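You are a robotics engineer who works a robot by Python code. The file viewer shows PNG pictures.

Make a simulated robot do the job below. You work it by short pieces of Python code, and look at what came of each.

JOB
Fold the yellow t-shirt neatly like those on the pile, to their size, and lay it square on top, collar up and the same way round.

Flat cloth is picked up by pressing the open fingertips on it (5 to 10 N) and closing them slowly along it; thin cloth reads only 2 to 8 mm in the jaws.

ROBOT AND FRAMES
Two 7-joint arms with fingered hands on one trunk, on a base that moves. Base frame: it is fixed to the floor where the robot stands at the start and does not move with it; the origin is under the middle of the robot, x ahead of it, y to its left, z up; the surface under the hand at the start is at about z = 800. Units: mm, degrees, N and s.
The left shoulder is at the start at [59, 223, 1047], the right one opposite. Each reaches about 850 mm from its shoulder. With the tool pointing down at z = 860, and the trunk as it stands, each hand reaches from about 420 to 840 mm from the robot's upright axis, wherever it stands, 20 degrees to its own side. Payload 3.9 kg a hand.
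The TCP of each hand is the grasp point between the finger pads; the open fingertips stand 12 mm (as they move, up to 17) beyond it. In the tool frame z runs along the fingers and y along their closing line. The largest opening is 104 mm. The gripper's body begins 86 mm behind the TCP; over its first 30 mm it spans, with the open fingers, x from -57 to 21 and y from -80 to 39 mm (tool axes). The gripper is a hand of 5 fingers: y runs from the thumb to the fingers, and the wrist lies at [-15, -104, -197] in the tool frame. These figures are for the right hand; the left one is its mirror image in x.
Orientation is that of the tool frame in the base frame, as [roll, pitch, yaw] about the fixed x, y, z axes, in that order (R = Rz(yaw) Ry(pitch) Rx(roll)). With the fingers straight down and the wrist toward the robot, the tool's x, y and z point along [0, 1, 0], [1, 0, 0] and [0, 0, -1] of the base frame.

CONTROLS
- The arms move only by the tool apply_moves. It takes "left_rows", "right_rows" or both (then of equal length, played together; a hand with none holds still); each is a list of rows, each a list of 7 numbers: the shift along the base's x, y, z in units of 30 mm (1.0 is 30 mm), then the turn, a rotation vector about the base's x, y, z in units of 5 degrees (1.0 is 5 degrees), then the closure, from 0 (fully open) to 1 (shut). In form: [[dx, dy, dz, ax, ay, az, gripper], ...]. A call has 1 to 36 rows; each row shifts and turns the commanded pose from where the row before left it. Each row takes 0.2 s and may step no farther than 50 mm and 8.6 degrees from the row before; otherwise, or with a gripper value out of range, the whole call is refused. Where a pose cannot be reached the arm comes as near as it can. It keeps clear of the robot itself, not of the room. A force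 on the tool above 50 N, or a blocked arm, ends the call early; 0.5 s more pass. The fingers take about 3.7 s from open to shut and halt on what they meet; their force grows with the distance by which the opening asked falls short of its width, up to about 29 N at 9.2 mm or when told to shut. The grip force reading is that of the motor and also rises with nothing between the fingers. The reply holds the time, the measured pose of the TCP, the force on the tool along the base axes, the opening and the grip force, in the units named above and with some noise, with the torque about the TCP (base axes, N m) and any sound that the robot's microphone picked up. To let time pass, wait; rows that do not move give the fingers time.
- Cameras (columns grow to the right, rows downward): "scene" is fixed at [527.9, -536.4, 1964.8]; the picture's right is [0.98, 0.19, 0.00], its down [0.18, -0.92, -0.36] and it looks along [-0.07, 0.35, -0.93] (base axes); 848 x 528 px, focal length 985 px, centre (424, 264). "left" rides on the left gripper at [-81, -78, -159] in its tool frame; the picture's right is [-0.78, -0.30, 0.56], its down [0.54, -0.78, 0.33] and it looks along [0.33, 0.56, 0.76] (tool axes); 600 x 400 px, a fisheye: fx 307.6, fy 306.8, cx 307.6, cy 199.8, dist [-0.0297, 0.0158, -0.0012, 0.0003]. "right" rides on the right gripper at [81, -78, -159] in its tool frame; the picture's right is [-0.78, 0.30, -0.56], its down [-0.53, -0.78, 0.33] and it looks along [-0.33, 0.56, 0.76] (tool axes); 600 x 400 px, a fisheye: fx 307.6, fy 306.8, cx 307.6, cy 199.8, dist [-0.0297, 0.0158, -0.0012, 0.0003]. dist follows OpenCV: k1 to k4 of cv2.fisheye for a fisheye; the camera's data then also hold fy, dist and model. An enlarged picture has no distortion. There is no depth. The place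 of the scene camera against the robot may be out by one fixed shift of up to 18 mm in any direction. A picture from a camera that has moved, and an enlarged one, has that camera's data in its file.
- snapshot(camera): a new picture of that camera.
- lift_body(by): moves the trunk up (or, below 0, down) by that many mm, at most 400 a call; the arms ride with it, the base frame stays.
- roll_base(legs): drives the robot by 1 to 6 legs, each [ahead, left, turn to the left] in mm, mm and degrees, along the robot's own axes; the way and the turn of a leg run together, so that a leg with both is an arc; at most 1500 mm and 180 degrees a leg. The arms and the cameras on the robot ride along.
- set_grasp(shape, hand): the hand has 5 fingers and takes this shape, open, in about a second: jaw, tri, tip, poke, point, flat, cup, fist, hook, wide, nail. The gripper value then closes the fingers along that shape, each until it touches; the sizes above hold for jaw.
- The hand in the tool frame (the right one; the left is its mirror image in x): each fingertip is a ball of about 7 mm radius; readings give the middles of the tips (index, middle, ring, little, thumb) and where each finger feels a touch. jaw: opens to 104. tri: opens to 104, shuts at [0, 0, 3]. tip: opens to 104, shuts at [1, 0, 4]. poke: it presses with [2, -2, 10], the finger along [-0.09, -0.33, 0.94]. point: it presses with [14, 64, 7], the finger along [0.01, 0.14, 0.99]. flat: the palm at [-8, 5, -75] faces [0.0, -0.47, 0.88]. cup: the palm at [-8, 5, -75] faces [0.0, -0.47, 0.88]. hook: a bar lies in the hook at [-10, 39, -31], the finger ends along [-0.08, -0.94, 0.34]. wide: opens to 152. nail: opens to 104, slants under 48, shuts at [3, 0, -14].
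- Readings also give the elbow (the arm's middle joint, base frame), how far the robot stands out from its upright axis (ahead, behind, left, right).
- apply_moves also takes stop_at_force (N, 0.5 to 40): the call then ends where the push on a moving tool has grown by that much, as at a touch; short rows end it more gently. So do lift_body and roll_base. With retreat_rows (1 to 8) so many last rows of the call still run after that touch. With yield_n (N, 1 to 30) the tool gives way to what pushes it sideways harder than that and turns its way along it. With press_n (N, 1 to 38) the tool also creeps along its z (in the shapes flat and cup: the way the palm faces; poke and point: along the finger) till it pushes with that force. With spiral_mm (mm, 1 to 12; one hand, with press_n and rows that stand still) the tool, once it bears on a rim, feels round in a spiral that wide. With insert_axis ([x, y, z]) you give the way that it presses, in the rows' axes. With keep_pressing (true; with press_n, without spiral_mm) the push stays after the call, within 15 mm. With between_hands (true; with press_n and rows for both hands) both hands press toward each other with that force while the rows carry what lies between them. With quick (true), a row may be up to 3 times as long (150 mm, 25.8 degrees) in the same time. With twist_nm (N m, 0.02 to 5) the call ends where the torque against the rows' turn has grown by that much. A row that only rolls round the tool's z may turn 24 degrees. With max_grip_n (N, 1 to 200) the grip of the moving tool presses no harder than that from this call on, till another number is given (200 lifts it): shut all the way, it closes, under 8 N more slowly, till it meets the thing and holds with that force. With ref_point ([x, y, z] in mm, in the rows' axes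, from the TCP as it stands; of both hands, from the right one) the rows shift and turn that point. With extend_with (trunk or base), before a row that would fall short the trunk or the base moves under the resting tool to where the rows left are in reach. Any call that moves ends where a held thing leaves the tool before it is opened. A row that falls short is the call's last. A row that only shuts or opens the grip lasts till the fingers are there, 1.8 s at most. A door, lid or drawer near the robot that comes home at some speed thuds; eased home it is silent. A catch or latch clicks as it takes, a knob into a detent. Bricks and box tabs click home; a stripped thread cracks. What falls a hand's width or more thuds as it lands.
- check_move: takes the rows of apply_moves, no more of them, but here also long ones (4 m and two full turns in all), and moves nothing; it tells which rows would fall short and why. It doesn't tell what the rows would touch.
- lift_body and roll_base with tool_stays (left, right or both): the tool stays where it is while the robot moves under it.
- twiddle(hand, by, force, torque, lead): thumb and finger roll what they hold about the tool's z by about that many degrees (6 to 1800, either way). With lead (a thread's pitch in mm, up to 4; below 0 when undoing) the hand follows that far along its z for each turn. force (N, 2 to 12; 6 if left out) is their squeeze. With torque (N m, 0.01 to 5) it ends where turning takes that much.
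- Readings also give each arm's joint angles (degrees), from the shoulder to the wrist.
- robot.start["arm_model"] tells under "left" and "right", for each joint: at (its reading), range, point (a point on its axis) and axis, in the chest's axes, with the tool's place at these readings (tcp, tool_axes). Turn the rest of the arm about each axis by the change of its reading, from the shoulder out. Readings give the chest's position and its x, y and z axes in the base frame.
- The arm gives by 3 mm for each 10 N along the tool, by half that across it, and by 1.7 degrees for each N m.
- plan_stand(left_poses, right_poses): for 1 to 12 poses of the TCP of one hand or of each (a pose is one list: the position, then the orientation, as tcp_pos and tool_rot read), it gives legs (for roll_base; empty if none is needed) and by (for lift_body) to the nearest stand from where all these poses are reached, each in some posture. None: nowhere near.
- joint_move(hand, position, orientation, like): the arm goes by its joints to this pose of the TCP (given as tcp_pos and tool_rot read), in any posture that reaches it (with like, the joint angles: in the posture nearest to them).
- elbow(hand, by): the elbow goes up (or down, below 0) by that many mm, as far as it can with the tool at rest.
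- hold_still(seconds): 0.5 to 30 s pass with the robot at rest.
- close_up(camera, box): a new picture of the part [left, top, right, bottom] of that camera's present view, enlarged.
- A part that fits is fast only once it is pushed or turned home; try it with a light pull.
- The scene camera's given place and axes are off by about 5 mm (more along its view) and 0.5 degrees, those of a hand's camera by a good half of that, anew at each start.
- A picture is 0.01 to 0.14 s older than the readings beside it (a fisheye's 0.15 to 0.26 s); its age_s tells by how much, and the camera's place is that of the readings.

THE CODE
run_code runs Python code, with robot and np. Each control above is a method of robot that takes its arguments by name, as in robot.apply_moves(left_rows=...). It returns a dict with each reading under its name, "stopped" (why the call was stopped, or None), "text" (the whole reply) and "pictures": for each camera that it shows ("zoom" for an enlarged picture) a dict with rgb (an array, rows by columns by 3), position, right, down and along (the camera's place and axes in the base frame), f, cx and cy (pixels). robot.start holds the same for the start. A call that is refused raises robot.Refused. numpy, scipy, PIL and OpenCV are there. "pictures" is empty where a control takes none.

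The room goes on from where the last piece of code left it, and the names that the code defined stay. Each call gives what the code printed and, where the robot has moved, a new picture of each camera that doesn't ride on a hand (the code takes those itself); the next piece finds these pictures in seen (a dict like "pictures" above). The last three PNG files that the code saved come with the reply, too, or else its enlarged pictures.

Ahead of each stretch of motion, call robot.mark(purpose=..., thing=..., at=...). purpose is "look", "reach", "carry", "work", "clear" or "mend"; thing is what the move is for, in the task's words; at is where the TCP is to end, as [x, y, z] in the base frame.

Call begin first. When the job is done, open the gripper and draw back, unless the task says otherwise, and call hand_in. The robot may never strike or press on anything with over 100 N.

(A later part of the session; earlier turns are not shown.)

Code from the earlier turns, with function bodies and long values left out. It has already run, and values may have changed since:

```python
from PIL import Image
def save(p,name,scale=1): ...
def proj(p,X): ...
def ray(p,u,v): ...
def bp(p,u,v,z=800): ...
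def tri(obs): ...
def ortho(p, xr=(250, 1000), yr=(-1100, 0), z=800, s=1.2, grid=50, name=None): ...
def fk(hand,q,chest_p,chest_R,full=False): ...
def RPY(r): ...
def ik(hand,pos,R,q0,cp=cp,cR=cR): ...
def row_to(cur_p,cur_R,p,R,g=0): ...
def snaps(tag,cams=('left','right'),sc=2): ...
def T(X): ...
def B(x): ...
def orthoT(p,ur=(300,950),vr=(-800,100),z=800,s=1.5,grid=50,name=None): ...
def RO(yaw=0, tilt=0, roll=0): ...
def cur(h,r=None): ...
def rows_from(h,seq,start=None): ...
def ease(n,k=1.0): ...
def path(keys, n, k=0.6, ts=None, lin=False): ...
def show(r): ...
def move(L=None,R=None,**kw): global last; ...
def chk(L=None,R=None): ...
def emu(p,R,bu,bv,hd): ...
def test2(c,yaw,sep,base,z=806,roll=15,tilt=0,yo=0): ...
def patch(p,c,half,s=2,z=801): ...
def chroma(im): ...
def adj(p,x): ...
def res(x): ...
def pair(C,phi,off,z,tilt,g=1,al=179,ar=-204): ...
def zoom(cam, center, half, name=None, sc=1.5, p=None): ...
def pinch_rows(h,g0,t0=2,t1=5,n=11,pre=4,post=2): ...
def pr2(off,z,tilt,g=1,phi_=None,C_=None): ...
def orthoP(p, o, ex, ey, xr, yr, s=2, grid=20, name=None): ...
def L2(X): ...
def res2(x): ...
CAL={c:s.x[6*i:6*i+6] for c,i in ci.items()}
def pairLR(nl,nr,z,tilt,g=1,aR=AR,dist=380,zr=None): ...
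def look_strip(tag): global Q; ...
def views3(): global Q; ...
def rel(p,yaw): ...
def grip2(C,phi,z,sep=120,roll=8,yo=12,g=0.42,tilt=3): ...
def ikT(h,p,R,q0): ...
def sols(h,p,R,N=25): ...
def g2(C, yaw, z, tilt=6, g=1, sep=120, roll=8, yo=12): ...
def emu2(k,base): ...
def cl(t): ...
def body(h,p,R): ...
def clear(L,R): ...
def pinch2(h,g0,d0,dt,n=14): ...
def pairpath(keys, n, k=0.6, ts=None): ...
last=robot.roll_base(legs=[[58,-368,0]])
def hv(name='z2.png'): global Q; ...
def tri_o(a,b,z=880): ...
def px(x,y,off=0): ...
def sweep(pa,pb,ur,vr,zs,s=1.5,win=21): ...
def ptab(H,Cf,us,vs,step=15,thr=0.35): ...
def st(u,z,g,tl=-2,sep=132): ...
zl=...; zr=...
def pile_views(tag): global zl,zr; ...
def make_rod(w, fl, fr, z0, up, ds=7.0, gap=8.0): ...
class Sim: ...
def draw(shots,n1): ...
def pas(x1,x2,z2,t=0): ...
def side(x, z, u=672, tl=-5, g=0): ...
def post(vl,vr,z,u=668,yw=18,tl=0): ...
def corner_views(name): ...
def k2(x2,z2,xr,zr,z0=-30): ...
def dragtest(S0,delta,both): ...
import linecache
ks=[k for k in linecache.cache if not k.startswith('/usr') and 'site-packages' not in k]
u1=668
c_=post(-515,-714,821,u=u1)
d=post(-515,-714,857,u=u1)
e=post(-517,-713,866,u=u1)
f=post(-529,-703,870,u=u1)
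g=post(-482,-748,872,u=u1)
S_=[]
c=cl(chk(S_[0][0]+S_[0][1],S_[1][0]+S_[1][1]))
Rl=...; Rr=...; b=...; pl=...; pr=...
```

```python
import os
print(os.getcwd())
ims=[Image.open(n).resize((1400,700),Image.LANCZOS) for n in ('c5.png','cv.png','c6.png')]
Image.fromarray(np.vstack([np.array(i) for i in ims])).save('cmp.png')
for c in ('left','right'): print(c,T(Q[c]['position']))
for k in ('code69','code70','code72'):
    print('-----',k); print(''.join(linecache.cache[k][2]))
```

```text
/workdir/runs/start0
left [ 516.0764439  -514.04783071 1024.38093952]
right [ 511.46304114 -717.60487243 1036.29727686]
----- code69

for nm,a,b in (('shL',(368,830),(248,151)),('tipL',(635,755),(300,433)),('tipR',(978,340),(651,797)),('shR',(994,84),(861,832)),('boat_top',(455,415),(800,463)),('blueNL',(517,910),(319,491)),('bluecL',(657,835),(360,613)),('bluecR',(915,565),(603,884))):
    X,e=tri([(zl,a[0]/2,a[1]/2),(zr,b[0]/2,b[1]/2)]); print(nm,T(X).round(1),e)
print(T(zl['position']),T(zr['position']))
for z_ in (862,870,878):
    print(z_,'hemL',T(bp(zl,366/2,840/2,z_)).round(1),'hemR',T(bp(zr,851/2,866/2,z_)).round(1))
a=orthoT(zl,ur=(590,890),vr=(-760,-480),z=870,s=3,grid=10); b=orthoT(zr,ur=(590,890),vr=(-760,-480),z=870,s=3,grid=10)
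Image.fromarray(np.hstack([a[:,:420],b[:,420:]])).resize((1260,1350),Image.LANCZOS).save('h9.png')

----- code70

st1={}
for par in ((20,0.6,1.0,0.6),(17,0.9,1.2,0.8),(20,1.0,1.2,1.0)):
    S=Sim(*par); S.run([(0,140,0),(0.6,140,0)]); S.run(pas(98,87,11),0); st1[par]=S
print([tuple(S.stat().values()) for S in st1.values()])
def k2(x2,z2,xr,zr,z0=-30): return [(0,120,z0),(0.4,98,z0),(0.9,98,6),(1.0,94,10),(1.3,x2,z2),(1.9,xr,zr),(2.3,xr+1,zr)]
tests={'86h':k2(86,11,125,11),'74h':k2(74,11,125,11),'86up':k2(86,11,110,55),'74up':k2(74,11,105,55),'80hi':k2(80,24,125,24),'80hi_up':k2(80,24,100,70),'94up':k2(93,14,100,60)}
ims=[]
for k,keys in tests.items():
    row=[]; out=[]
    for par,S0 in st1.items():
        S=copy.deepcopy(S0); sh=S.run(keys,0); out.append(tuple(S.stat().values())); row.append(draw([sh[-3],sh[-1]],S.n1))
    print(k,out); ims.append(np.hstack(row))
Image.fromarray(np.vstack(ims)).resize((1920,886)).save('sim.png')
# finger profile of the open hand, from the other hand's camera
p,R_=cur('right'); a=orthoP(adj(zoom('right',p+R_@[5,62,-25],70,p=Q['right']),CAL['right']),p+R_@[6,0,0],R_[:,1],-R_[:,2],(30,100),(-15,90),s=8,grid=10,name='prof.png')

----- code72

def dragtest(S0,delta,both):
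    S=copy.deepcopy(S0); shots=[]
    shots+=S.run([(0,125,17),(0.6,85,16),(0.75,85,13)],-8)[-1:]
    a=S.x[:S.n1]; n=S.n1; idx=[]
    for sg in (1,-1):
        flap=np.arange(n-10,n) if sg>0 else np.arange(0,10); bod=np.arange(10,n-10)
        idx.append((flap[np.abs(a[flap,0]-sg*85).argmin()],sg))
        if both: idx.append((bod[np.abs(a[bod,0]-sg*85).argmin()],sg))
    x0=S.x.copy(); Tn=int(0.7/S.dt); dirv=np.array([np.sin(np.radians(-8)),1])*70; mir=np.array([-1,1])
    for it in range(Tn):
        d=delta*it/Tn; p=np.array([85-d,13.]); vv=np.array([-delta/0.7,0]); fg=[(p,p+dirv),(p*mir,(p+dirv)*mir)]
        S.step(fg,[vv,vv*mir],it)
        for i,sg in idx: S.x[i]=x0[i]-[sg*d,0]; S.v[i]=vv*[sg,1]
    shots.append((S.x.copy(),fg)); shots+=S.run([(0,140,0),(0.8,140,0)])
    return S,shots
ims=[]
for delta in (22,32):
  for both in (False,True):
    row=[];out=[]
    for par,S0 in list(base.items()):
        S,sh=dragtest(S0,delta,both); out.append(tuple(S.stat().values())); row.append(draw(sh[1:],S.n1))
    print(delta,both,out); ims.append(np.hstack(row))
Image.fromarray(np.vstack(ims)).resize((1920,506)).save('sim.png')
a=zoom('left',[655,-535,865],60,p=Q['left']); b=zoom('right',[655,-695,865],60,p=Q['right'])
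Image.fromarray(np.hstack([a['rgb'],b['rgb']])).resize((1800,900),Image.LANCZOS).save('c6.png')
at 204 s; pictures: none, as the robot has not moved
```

View /workdir/runs/start0/cmp.png

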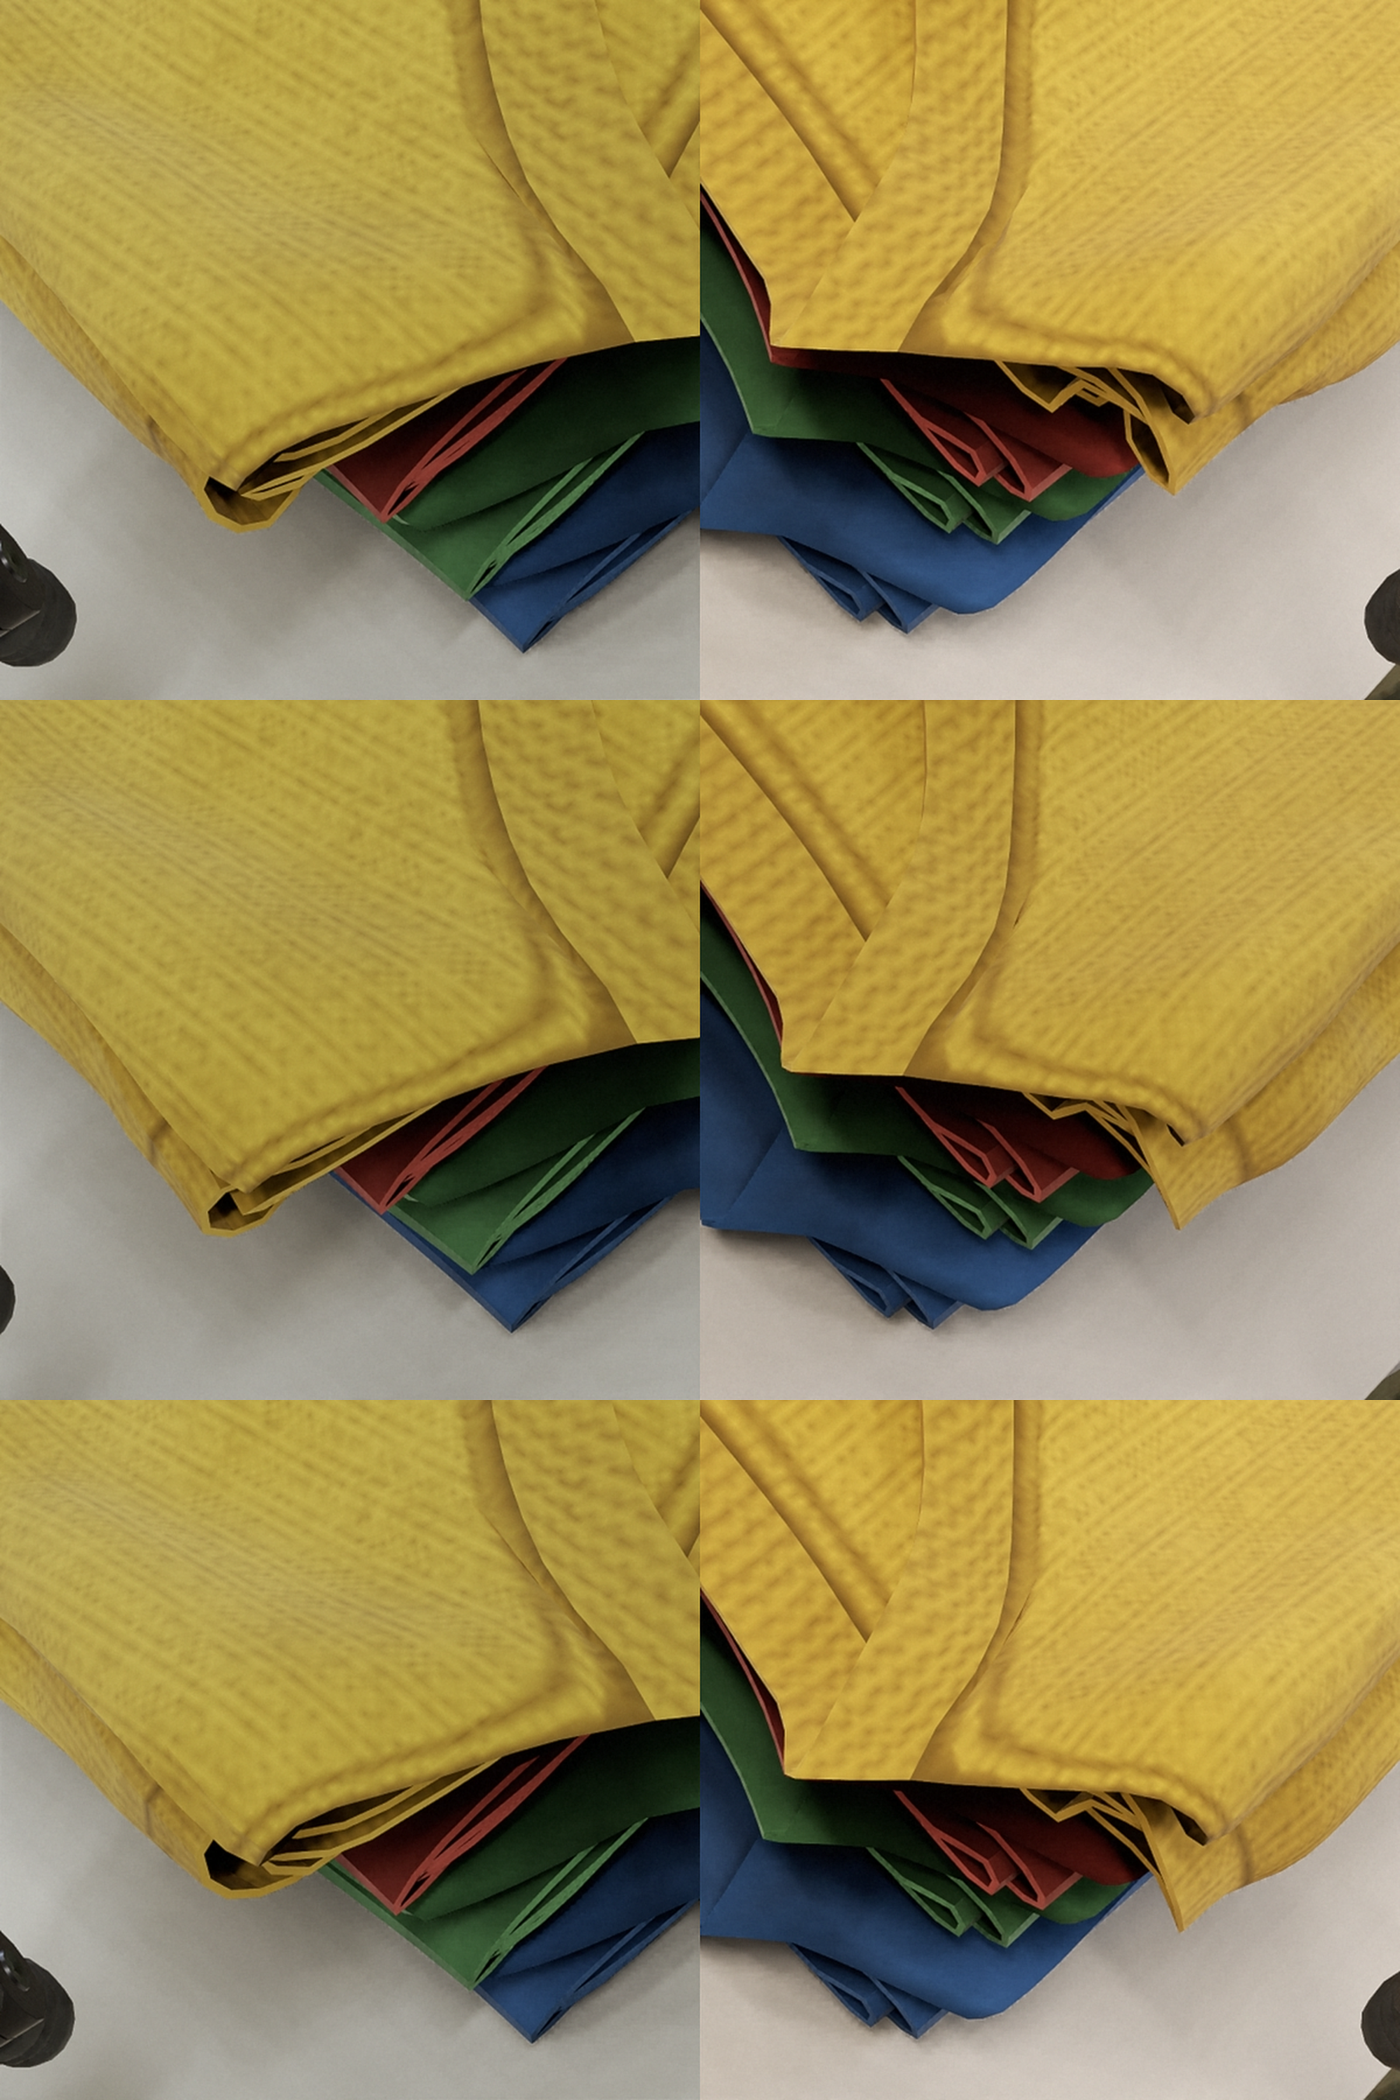

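View /workdir/runs/start0/c6.png

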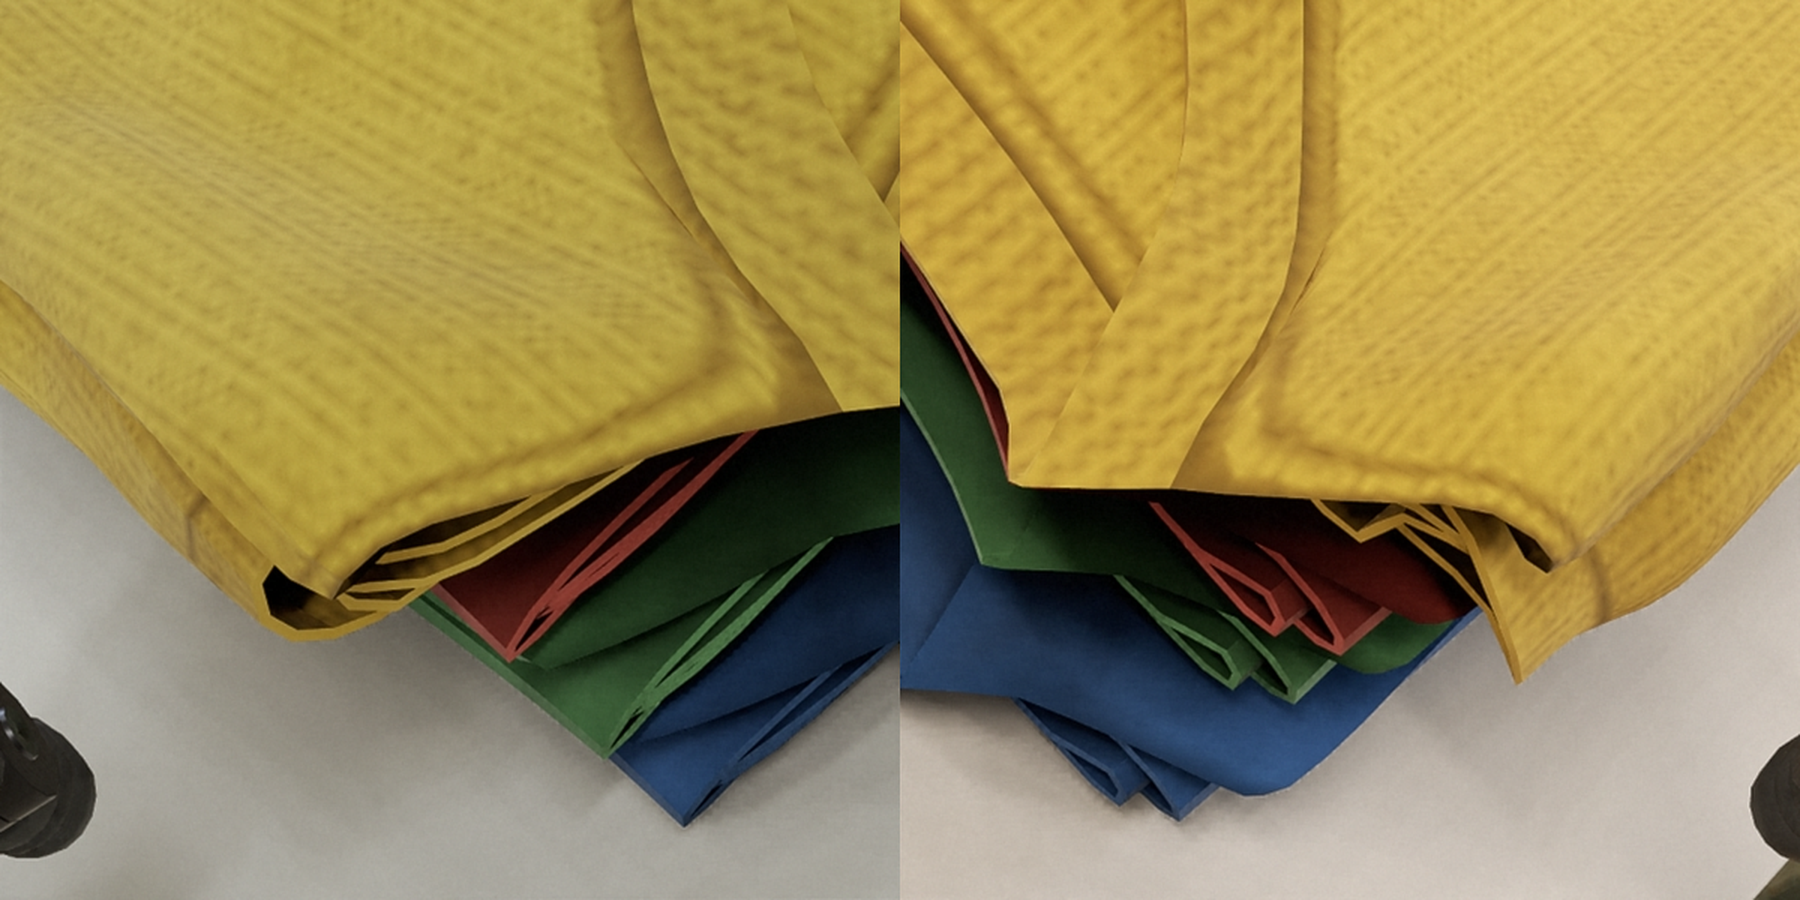

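View /workdir/runs/start0/c3.png

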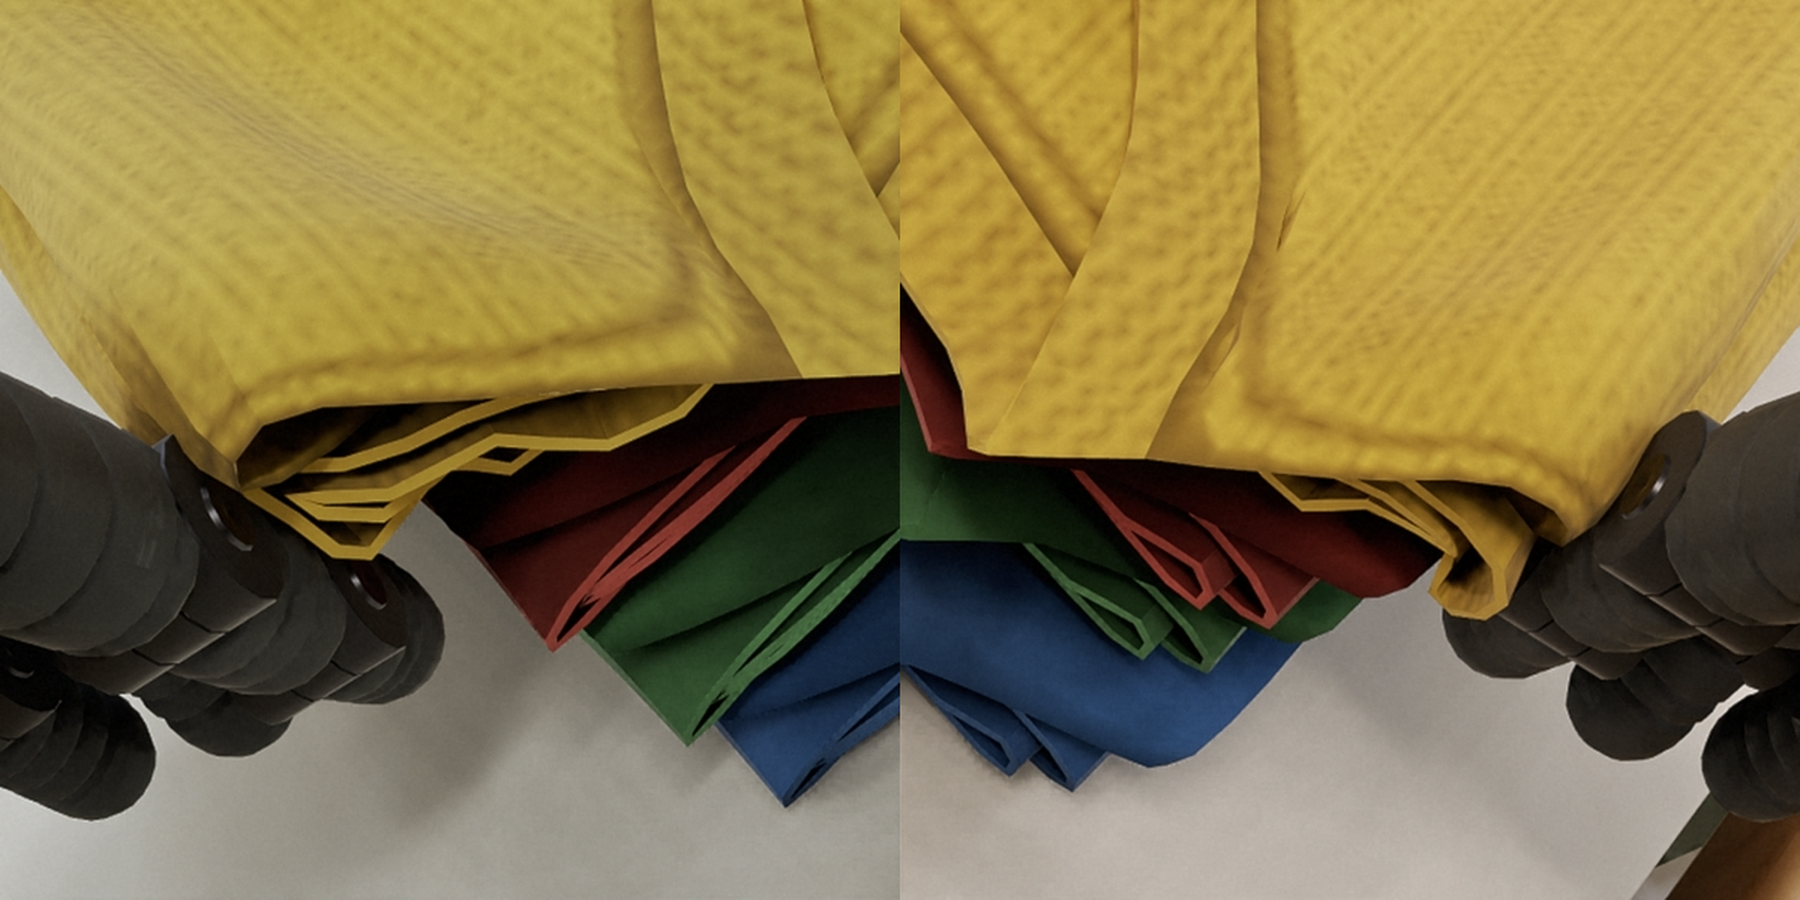

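View /workdir/runs/start0/c4.png

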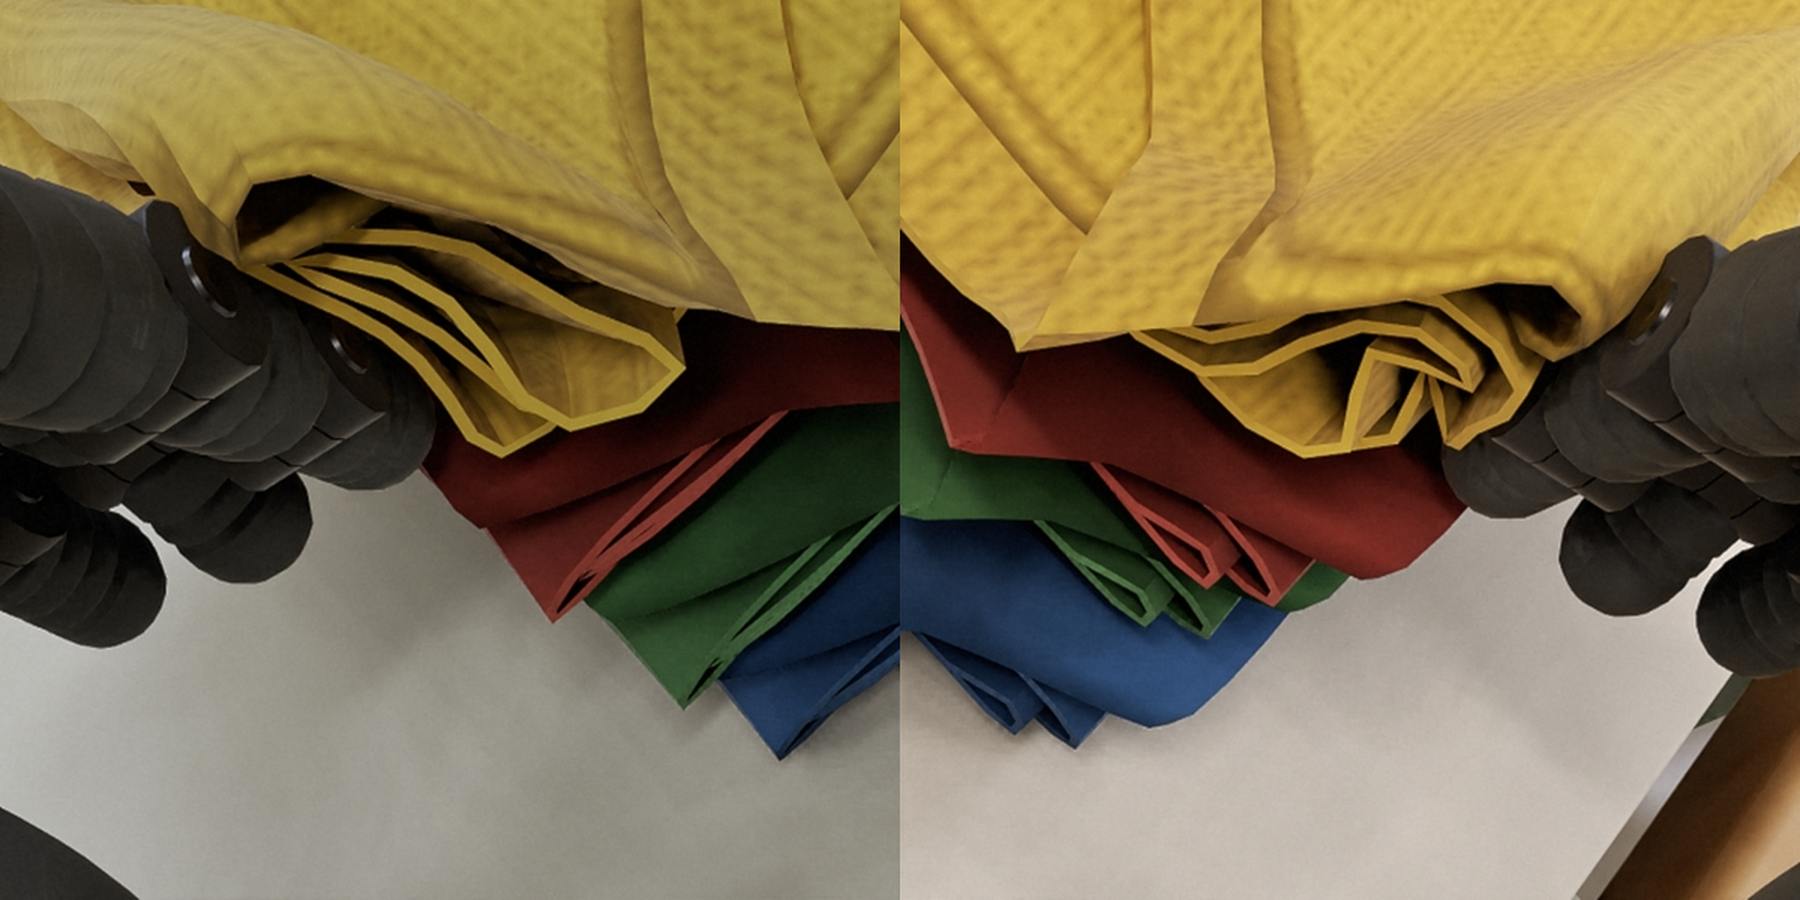

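```python
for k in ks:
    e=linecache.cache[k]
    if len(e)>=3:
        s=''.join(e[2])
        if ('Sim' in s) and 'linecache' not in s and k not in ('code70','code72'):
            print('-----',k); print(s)
print(sorted(os.listdir('.')))
import importlib
for m in ('numba','torch','jax','cffi','ctypes'):
    try: importlib.import_module(m); print(m,'ok')
    except Exception as e: print(m,'no')
print(os.cpu_count())
```

```text
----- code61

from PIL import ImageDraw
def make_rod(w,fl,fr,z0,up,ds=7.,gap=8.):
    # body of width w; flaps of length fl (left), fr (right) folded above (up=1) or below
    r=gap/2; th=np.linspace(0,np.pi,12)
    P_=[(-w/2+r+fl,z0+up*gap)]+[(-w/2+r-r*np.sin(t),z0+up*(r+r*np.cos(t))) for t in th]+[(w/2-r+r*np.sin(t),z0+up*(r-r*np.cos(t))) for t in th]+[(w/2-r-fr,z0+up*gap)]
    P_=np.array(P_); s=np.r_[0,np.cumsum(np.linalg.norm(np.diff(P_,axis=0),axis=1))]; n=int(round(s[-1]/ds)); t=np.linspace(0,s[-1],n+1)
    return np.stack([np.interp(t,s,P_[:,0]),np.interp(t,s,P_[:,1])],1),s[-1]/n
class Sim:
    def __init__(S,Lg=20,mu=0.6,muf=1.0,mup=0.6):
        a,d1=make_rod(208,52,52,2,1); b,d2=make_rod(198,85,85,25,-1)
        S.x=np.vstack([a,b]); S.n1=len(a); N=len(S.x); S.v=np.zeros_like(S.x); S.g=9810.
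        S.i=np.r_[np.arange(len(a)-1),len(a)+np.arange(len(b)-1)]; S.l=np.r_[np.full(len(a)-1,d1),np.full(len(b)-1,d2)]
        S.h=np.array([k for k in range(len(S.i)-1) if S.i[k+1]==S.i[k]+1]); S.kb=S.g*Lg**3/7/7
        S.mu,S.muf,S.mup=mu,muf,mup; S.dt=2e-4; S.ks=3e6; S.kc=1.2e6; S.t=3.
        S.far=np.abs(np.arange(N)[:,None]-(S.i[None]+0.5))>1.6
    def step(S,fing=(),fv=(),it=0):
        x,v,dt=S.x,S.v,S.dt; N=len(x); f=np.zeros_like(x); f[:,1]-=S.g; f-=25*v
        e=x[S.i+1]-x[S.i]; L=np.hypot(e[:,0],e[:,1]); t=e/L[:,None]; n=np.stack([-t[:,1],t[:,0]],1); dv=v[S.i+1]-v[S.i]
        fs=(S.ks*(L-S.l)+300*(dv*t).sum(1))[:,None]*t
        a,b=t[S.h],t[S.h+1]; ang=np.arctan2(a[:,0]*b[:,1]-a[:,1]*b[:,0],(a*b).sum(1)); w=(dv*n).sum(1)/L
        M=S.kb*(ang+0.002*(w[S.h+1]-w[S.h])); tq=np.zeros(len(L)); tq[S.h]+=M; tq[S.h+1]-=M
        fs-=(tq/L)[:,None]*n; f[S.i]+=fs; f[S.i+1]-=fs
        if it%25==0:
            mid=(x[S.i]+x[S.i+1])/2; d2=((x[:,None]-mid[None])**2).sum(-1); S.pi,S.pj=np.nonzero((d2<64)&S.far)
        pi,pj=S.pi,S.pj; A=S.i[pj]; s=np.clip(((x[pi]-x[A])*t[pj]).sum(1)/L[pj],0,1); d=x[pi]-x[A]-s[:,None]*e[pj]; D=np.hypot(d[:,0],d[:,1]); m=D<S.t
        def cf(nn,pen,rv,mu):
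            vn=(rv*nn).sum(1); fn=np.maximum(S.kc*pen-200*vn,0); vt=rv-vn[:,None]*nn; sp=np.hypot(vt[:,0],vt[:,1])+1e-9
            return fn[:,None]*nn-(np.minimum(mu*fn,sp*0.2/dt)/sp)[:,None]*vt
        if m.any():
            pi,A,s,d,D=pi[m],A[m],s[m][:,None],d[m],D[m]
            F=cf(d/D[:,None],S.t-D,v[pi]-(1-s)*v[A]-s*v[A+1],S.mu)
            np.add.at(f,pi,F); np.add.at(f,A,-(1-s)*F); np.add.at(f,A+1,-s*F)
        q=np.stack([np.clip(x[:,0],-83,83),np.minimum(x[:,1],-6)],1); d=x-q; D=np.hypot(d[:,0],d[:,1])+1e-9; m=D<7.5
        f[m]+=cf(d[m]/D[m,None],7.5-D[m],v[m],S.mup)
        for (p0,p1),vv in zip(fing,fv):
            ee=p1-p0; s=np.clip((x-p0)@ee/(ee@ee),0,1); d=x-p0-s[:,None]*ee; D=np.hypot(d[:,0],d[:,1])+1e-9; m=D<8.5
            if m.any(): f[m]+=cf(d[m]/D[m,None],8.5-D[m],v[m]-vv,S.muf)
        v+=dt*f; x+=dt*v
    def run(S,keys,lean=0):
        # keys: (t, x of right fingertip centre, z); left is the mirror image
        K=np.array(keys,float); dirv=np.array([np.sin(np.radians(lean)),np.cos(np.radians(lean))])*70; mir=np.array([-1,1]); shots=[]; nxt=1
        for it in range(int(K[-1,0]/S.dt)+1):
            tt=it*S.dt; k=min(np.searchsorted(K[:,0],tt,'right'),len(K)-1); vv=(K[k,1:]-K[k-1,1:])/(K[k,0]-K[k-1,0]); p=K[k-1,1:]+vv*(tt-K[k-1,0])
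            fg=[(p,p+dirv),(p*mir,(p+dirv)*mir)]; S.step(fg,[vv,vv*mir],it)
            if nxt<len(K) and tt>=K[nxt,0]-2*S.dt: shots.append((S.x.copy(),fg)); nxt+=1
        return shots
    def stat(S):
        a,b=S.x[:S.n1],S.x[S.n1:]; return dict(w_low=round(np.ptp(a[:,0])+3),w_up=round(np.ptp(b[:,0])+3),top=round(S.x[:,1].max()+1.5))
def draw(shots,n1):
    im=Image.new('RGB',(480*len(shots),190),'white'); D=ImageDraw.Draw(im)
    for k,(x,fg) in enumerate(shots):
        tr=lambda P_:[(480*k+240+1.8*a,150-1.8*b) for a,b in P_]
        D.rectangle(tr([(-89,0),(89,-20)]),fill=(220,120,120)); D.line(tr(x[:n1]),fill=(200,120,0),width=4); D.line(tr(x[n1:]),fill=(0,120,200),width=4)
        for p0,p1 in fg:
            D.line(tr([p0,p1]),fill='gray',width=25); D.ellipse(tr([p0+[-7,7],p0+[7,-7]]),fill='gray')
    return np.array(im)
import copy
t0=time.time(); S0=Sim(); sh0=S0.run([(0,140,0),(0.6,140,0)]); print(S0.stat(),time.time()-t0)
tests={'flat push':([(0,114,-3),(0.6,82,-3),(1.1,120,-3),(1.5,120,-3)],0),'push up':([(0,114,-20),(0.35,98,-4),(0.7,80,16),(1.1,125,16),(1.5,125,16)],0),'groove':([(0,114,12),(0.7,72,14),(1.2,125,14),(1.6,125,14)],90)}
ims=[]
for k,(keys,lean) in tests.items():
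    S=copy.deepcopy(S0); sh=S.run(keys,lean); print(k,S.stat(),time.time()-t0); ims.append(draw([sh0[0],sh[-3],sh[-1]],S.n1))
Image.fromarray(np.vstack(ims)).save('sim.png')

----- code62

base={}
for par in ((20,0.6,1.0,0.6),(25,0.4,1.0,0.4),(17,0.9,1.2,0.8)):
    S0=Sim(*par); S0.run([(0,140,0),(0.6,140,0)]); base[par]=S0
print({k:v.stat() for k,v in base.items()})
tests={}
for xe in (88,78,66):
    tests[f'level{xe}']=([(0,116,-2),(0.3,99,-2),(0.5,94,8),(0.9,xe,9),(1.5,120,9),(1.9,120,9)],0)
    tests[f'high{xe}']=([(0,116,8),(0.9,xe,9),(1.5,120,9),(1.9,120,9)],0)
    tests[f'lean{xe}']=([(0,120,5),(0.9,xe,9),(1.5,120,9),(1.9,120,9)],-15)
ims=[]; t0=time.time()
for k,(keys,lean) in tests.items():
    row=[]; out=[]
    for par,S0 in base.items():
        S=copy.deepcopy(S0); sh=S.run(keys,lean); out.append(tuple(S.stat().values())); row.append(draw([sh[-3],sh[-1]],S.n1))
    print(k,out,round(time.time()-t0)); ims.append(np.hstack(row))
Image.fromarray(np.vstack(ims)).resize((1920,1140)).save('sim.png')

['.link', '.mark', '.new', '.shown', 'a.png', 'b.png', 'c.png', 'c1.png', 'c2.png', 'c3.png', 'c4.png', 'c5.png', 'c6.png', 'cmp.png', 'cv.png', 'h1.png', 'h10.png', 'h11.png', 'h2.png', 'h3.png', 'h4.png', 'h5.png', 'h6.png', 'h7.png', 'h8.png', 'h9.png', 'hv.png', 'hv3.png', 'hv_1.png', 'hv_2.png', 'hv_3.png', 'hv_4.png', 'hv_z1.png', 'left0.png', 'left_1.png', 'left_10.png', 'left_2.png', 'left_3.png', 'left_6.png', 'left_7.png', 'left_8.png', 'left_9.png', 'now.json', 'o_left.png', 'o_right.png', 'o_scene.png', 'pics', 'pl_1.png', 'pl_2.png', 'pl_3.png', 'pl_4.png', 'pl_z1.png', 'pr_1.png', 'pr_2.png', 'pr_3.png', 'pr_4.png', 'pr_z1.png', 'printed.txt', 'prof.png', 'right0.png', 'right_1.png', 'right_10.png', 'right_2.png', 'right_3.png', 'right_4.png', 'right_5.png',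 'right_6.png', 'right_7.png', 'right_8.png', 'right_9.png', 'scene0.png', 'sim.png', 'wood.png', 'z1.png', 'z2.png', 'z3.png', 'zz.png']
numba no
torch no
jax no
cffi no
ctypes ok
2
at 204 s; pictures: none, as the robot has not moved
```

```python
import cv2
hv('hv.png')
pl_=zoom('left',[740,-617,880],135,p=Q['left']); pr_=zoom('right',[740,-617,880],135,p=Q['right'])
pl_=adj(pl_,CAL['left']) if False else pl_
Image.fromarray(np.hstack([pl_['rgb'],pr_['rgb']])).resize((1800,900),Image.LANCZOS).save('top.png')
```

```text
at 208 s; pictures: top.png
```

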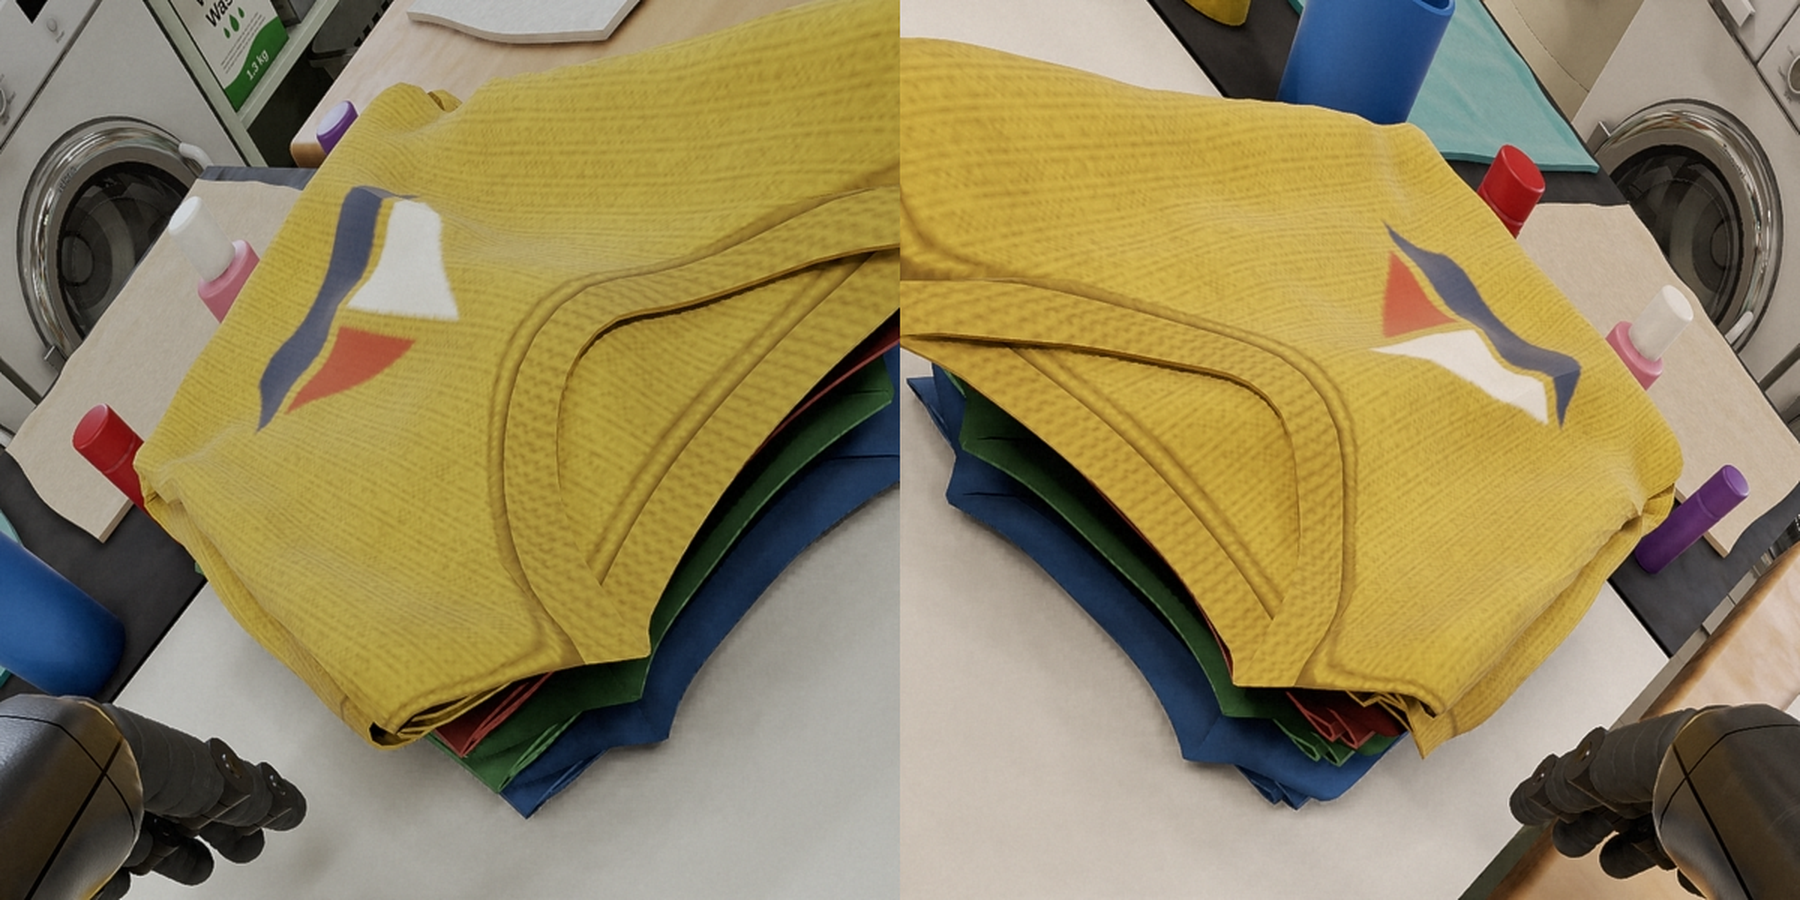

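```python
A_=adj(pl_,CAL['left']); B_=adj(pr_,CAL['right'])
from scipy.ndimage import gaussian_filter, median_filter
ur=(600,860); vr=(-730,-505); s=2
zs=np.arange(850,916,1.0); cost=[]
for z in zs:
    a=orthoT(A_,ur,vr,z,s,0).astype(np.float32); b=orthoT(B_,ur,vr,z,s,0).astype(np.float32)
    a=np.log(a.sum(2)+10); b=np.log(b.sum(2)+10)
    a=gaussian_filter(a,1)-gaussian_filter(a,5); b=gaussian_filter(b,1)-gaussian_filter(b,5)
    n=gaussian_filter(a*b,9)/np.sqrt(gaussian_filter(a*a,9)*gaussian_filter(b*b,9)+1e-10)
    cost.append(n)
cost=gaussian_filter(np.array(cost),(0.8,4,4)); Z=zs[cost.argmax(0)]; C=cost.max(0)
print('     '+' '.join('%5d'%v for v in range(-525,-720,-15)))
for u in range(840,630,-15):
    print(u,' ',' '.join(('%5d'%Z[(860-u)*s,(-505-v)*s]) if C[(860-u)*s,(-505-v)*s]>0.25 else '    .' for v in range(-525,-720,-15)))
for nm,a,b in (('boat hull L',(258,432),(1384-900,221)),('red L',(287,413),(1394-900,251)),('red top',(414,341),(1384-900,338)),('white top',(458,318),(1374-900,350)),('hull peak',(357,186),(1579-900,366)),('V',(585,352),(1272-900,398))):
    k=pl_['rgb'].shape[0]/900
    X,e=tri([(A_,a[0]*k,a[1]*k),(B_,b[0]*k,b[1]*k)]); print(nm,T(X).round(1),e)
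```

```text
-525  -540  -555  -570  -585  -600  -615  -630  -645  -660  -675  -690  -705
840       .     .     .     .     .     .     .   850     .     .     .     .     .
825       .   884     .   892     .     .     .     .     .     .     .     .   904
810     881     .     .     .     .     .     .     .     .     .     .     .   903
795     881   886     .     .   881     .     .   891     .     .     .     .   887
780     881     .     .     .   915     .     .   891   896     .     .     .   899
765     881   889     .     .   877   876   886     .   891     .     .   891   883
750     907     .     .     .     .   876   901   894   893     .     .     .   895
735     905   905     .     .     .   911   888   895   895     .     .     .     .
720       .     .     .     .     .     .   915   893     .     .     .     .   897
705       .     .     .     .     .     .     .     .     .     .     .     .   894
690     902     .     .     .   860   864     .     .   861   856     .     .   891
675     900     .     .   857   858     .     .   878     .   854   854     .   888
660     897   870     .   856   857   855     .     .     .   850   873   868   873
645     871   871   868   874     .     .     .     .     .   850   858   863     .
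boat hull L [ 783.1 -571.   879.9] [1.7, 1.7]
red L [ 777.8 -581.5  878.8] [1.9, 1.9]
red top [ 734.7 -613.   884.1] [1.1, 1.1]
white top [ 718.4 -619.5  889. ] [1.8, 1.8]
hull peak [ 798.5 -650.4  896.6] [1.8, 1.8]
V [ 674.9 -621.6  884.5] [2.4, 2.4]
at 208 s; pictures: none, as the robot has not moved
```

```python
pl,Rl=cur('left'); pr,Rr=cur('right')
eL=np.array([520.,-445,965]); eR=np.array([520.,-785,965])
L=path([(pl,Rl,0),(pl+[-25,6,30],RO(-15,5),0),(eL,RO(-10,18),0)],9); R=path([(pr,Rr,0),(pr+[-25,-6,30],RO(15,5),0),(eR,RO(10,18),0)],9)
c=cl(chk(L,R)); print(c)
if 'every' in c:
    robot.mark(purpose="clear",thing="yellow t-shirt",at=B(eL).tolist())
    move(L,R); pile_views('5')
    a=orthoT(zl,ur=(590,890),vr=(-760,-480),z=870,s=3,grid=10); b=orthoT(zr,ur=(590,890),vr=(-760,-480),z=870,s=3,grid=10)
    Image.fromarray(np.hstack([a[:,:420],b[:,420:]])).resize((1260,1350),Image.LANCZOS).save('h12.png')
```

```text
every row is in reach
t 212.9 stopped None
left T [ 519.9 -444.8  965.7] rot [162.2, -0.2, 72.1] F [-0.1 -0.1 -0.5] M [-0.01 -0.06  0.02] w 99.9 gf 0.1
   tips [[-6.2, 59.5, 3.5], [11.0, 58.9, 3.8], [26.9, 60.2, 0.1], [42.8, 56.6, -18.8], [0.3, -60.2, 1.2]] q [151.3, 58.7, -90.9, 136.8, 79.2, -79.4, 72.6]
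right T [ 520.  -784.9  965.1] rot [161.9, 0.0, 92.0] F [0.4 0.4 0.1] M [-0.05  0.04 -0.03] w 93.2 gf 0.1
   tips [[5.6, 58.4, 1.4], [-11.5, 58.5, 4.5], [-27.5, 59.6, 0.1], [-43.1, 55.7, -19.1], [-0.3, -59.4, 0.4]] q [147.1, 63.7, -86.6, 137.1, 79.1, -79.4, 67.3]
  > left joints allow a turn about the tool's z of: [230.0, -110.0]
  > right joints allow a turn about the tool's z of: [110.0, -230.0]
at 216 s; pictures: scene, pl_5.png, pr_5.png, h12.png
```

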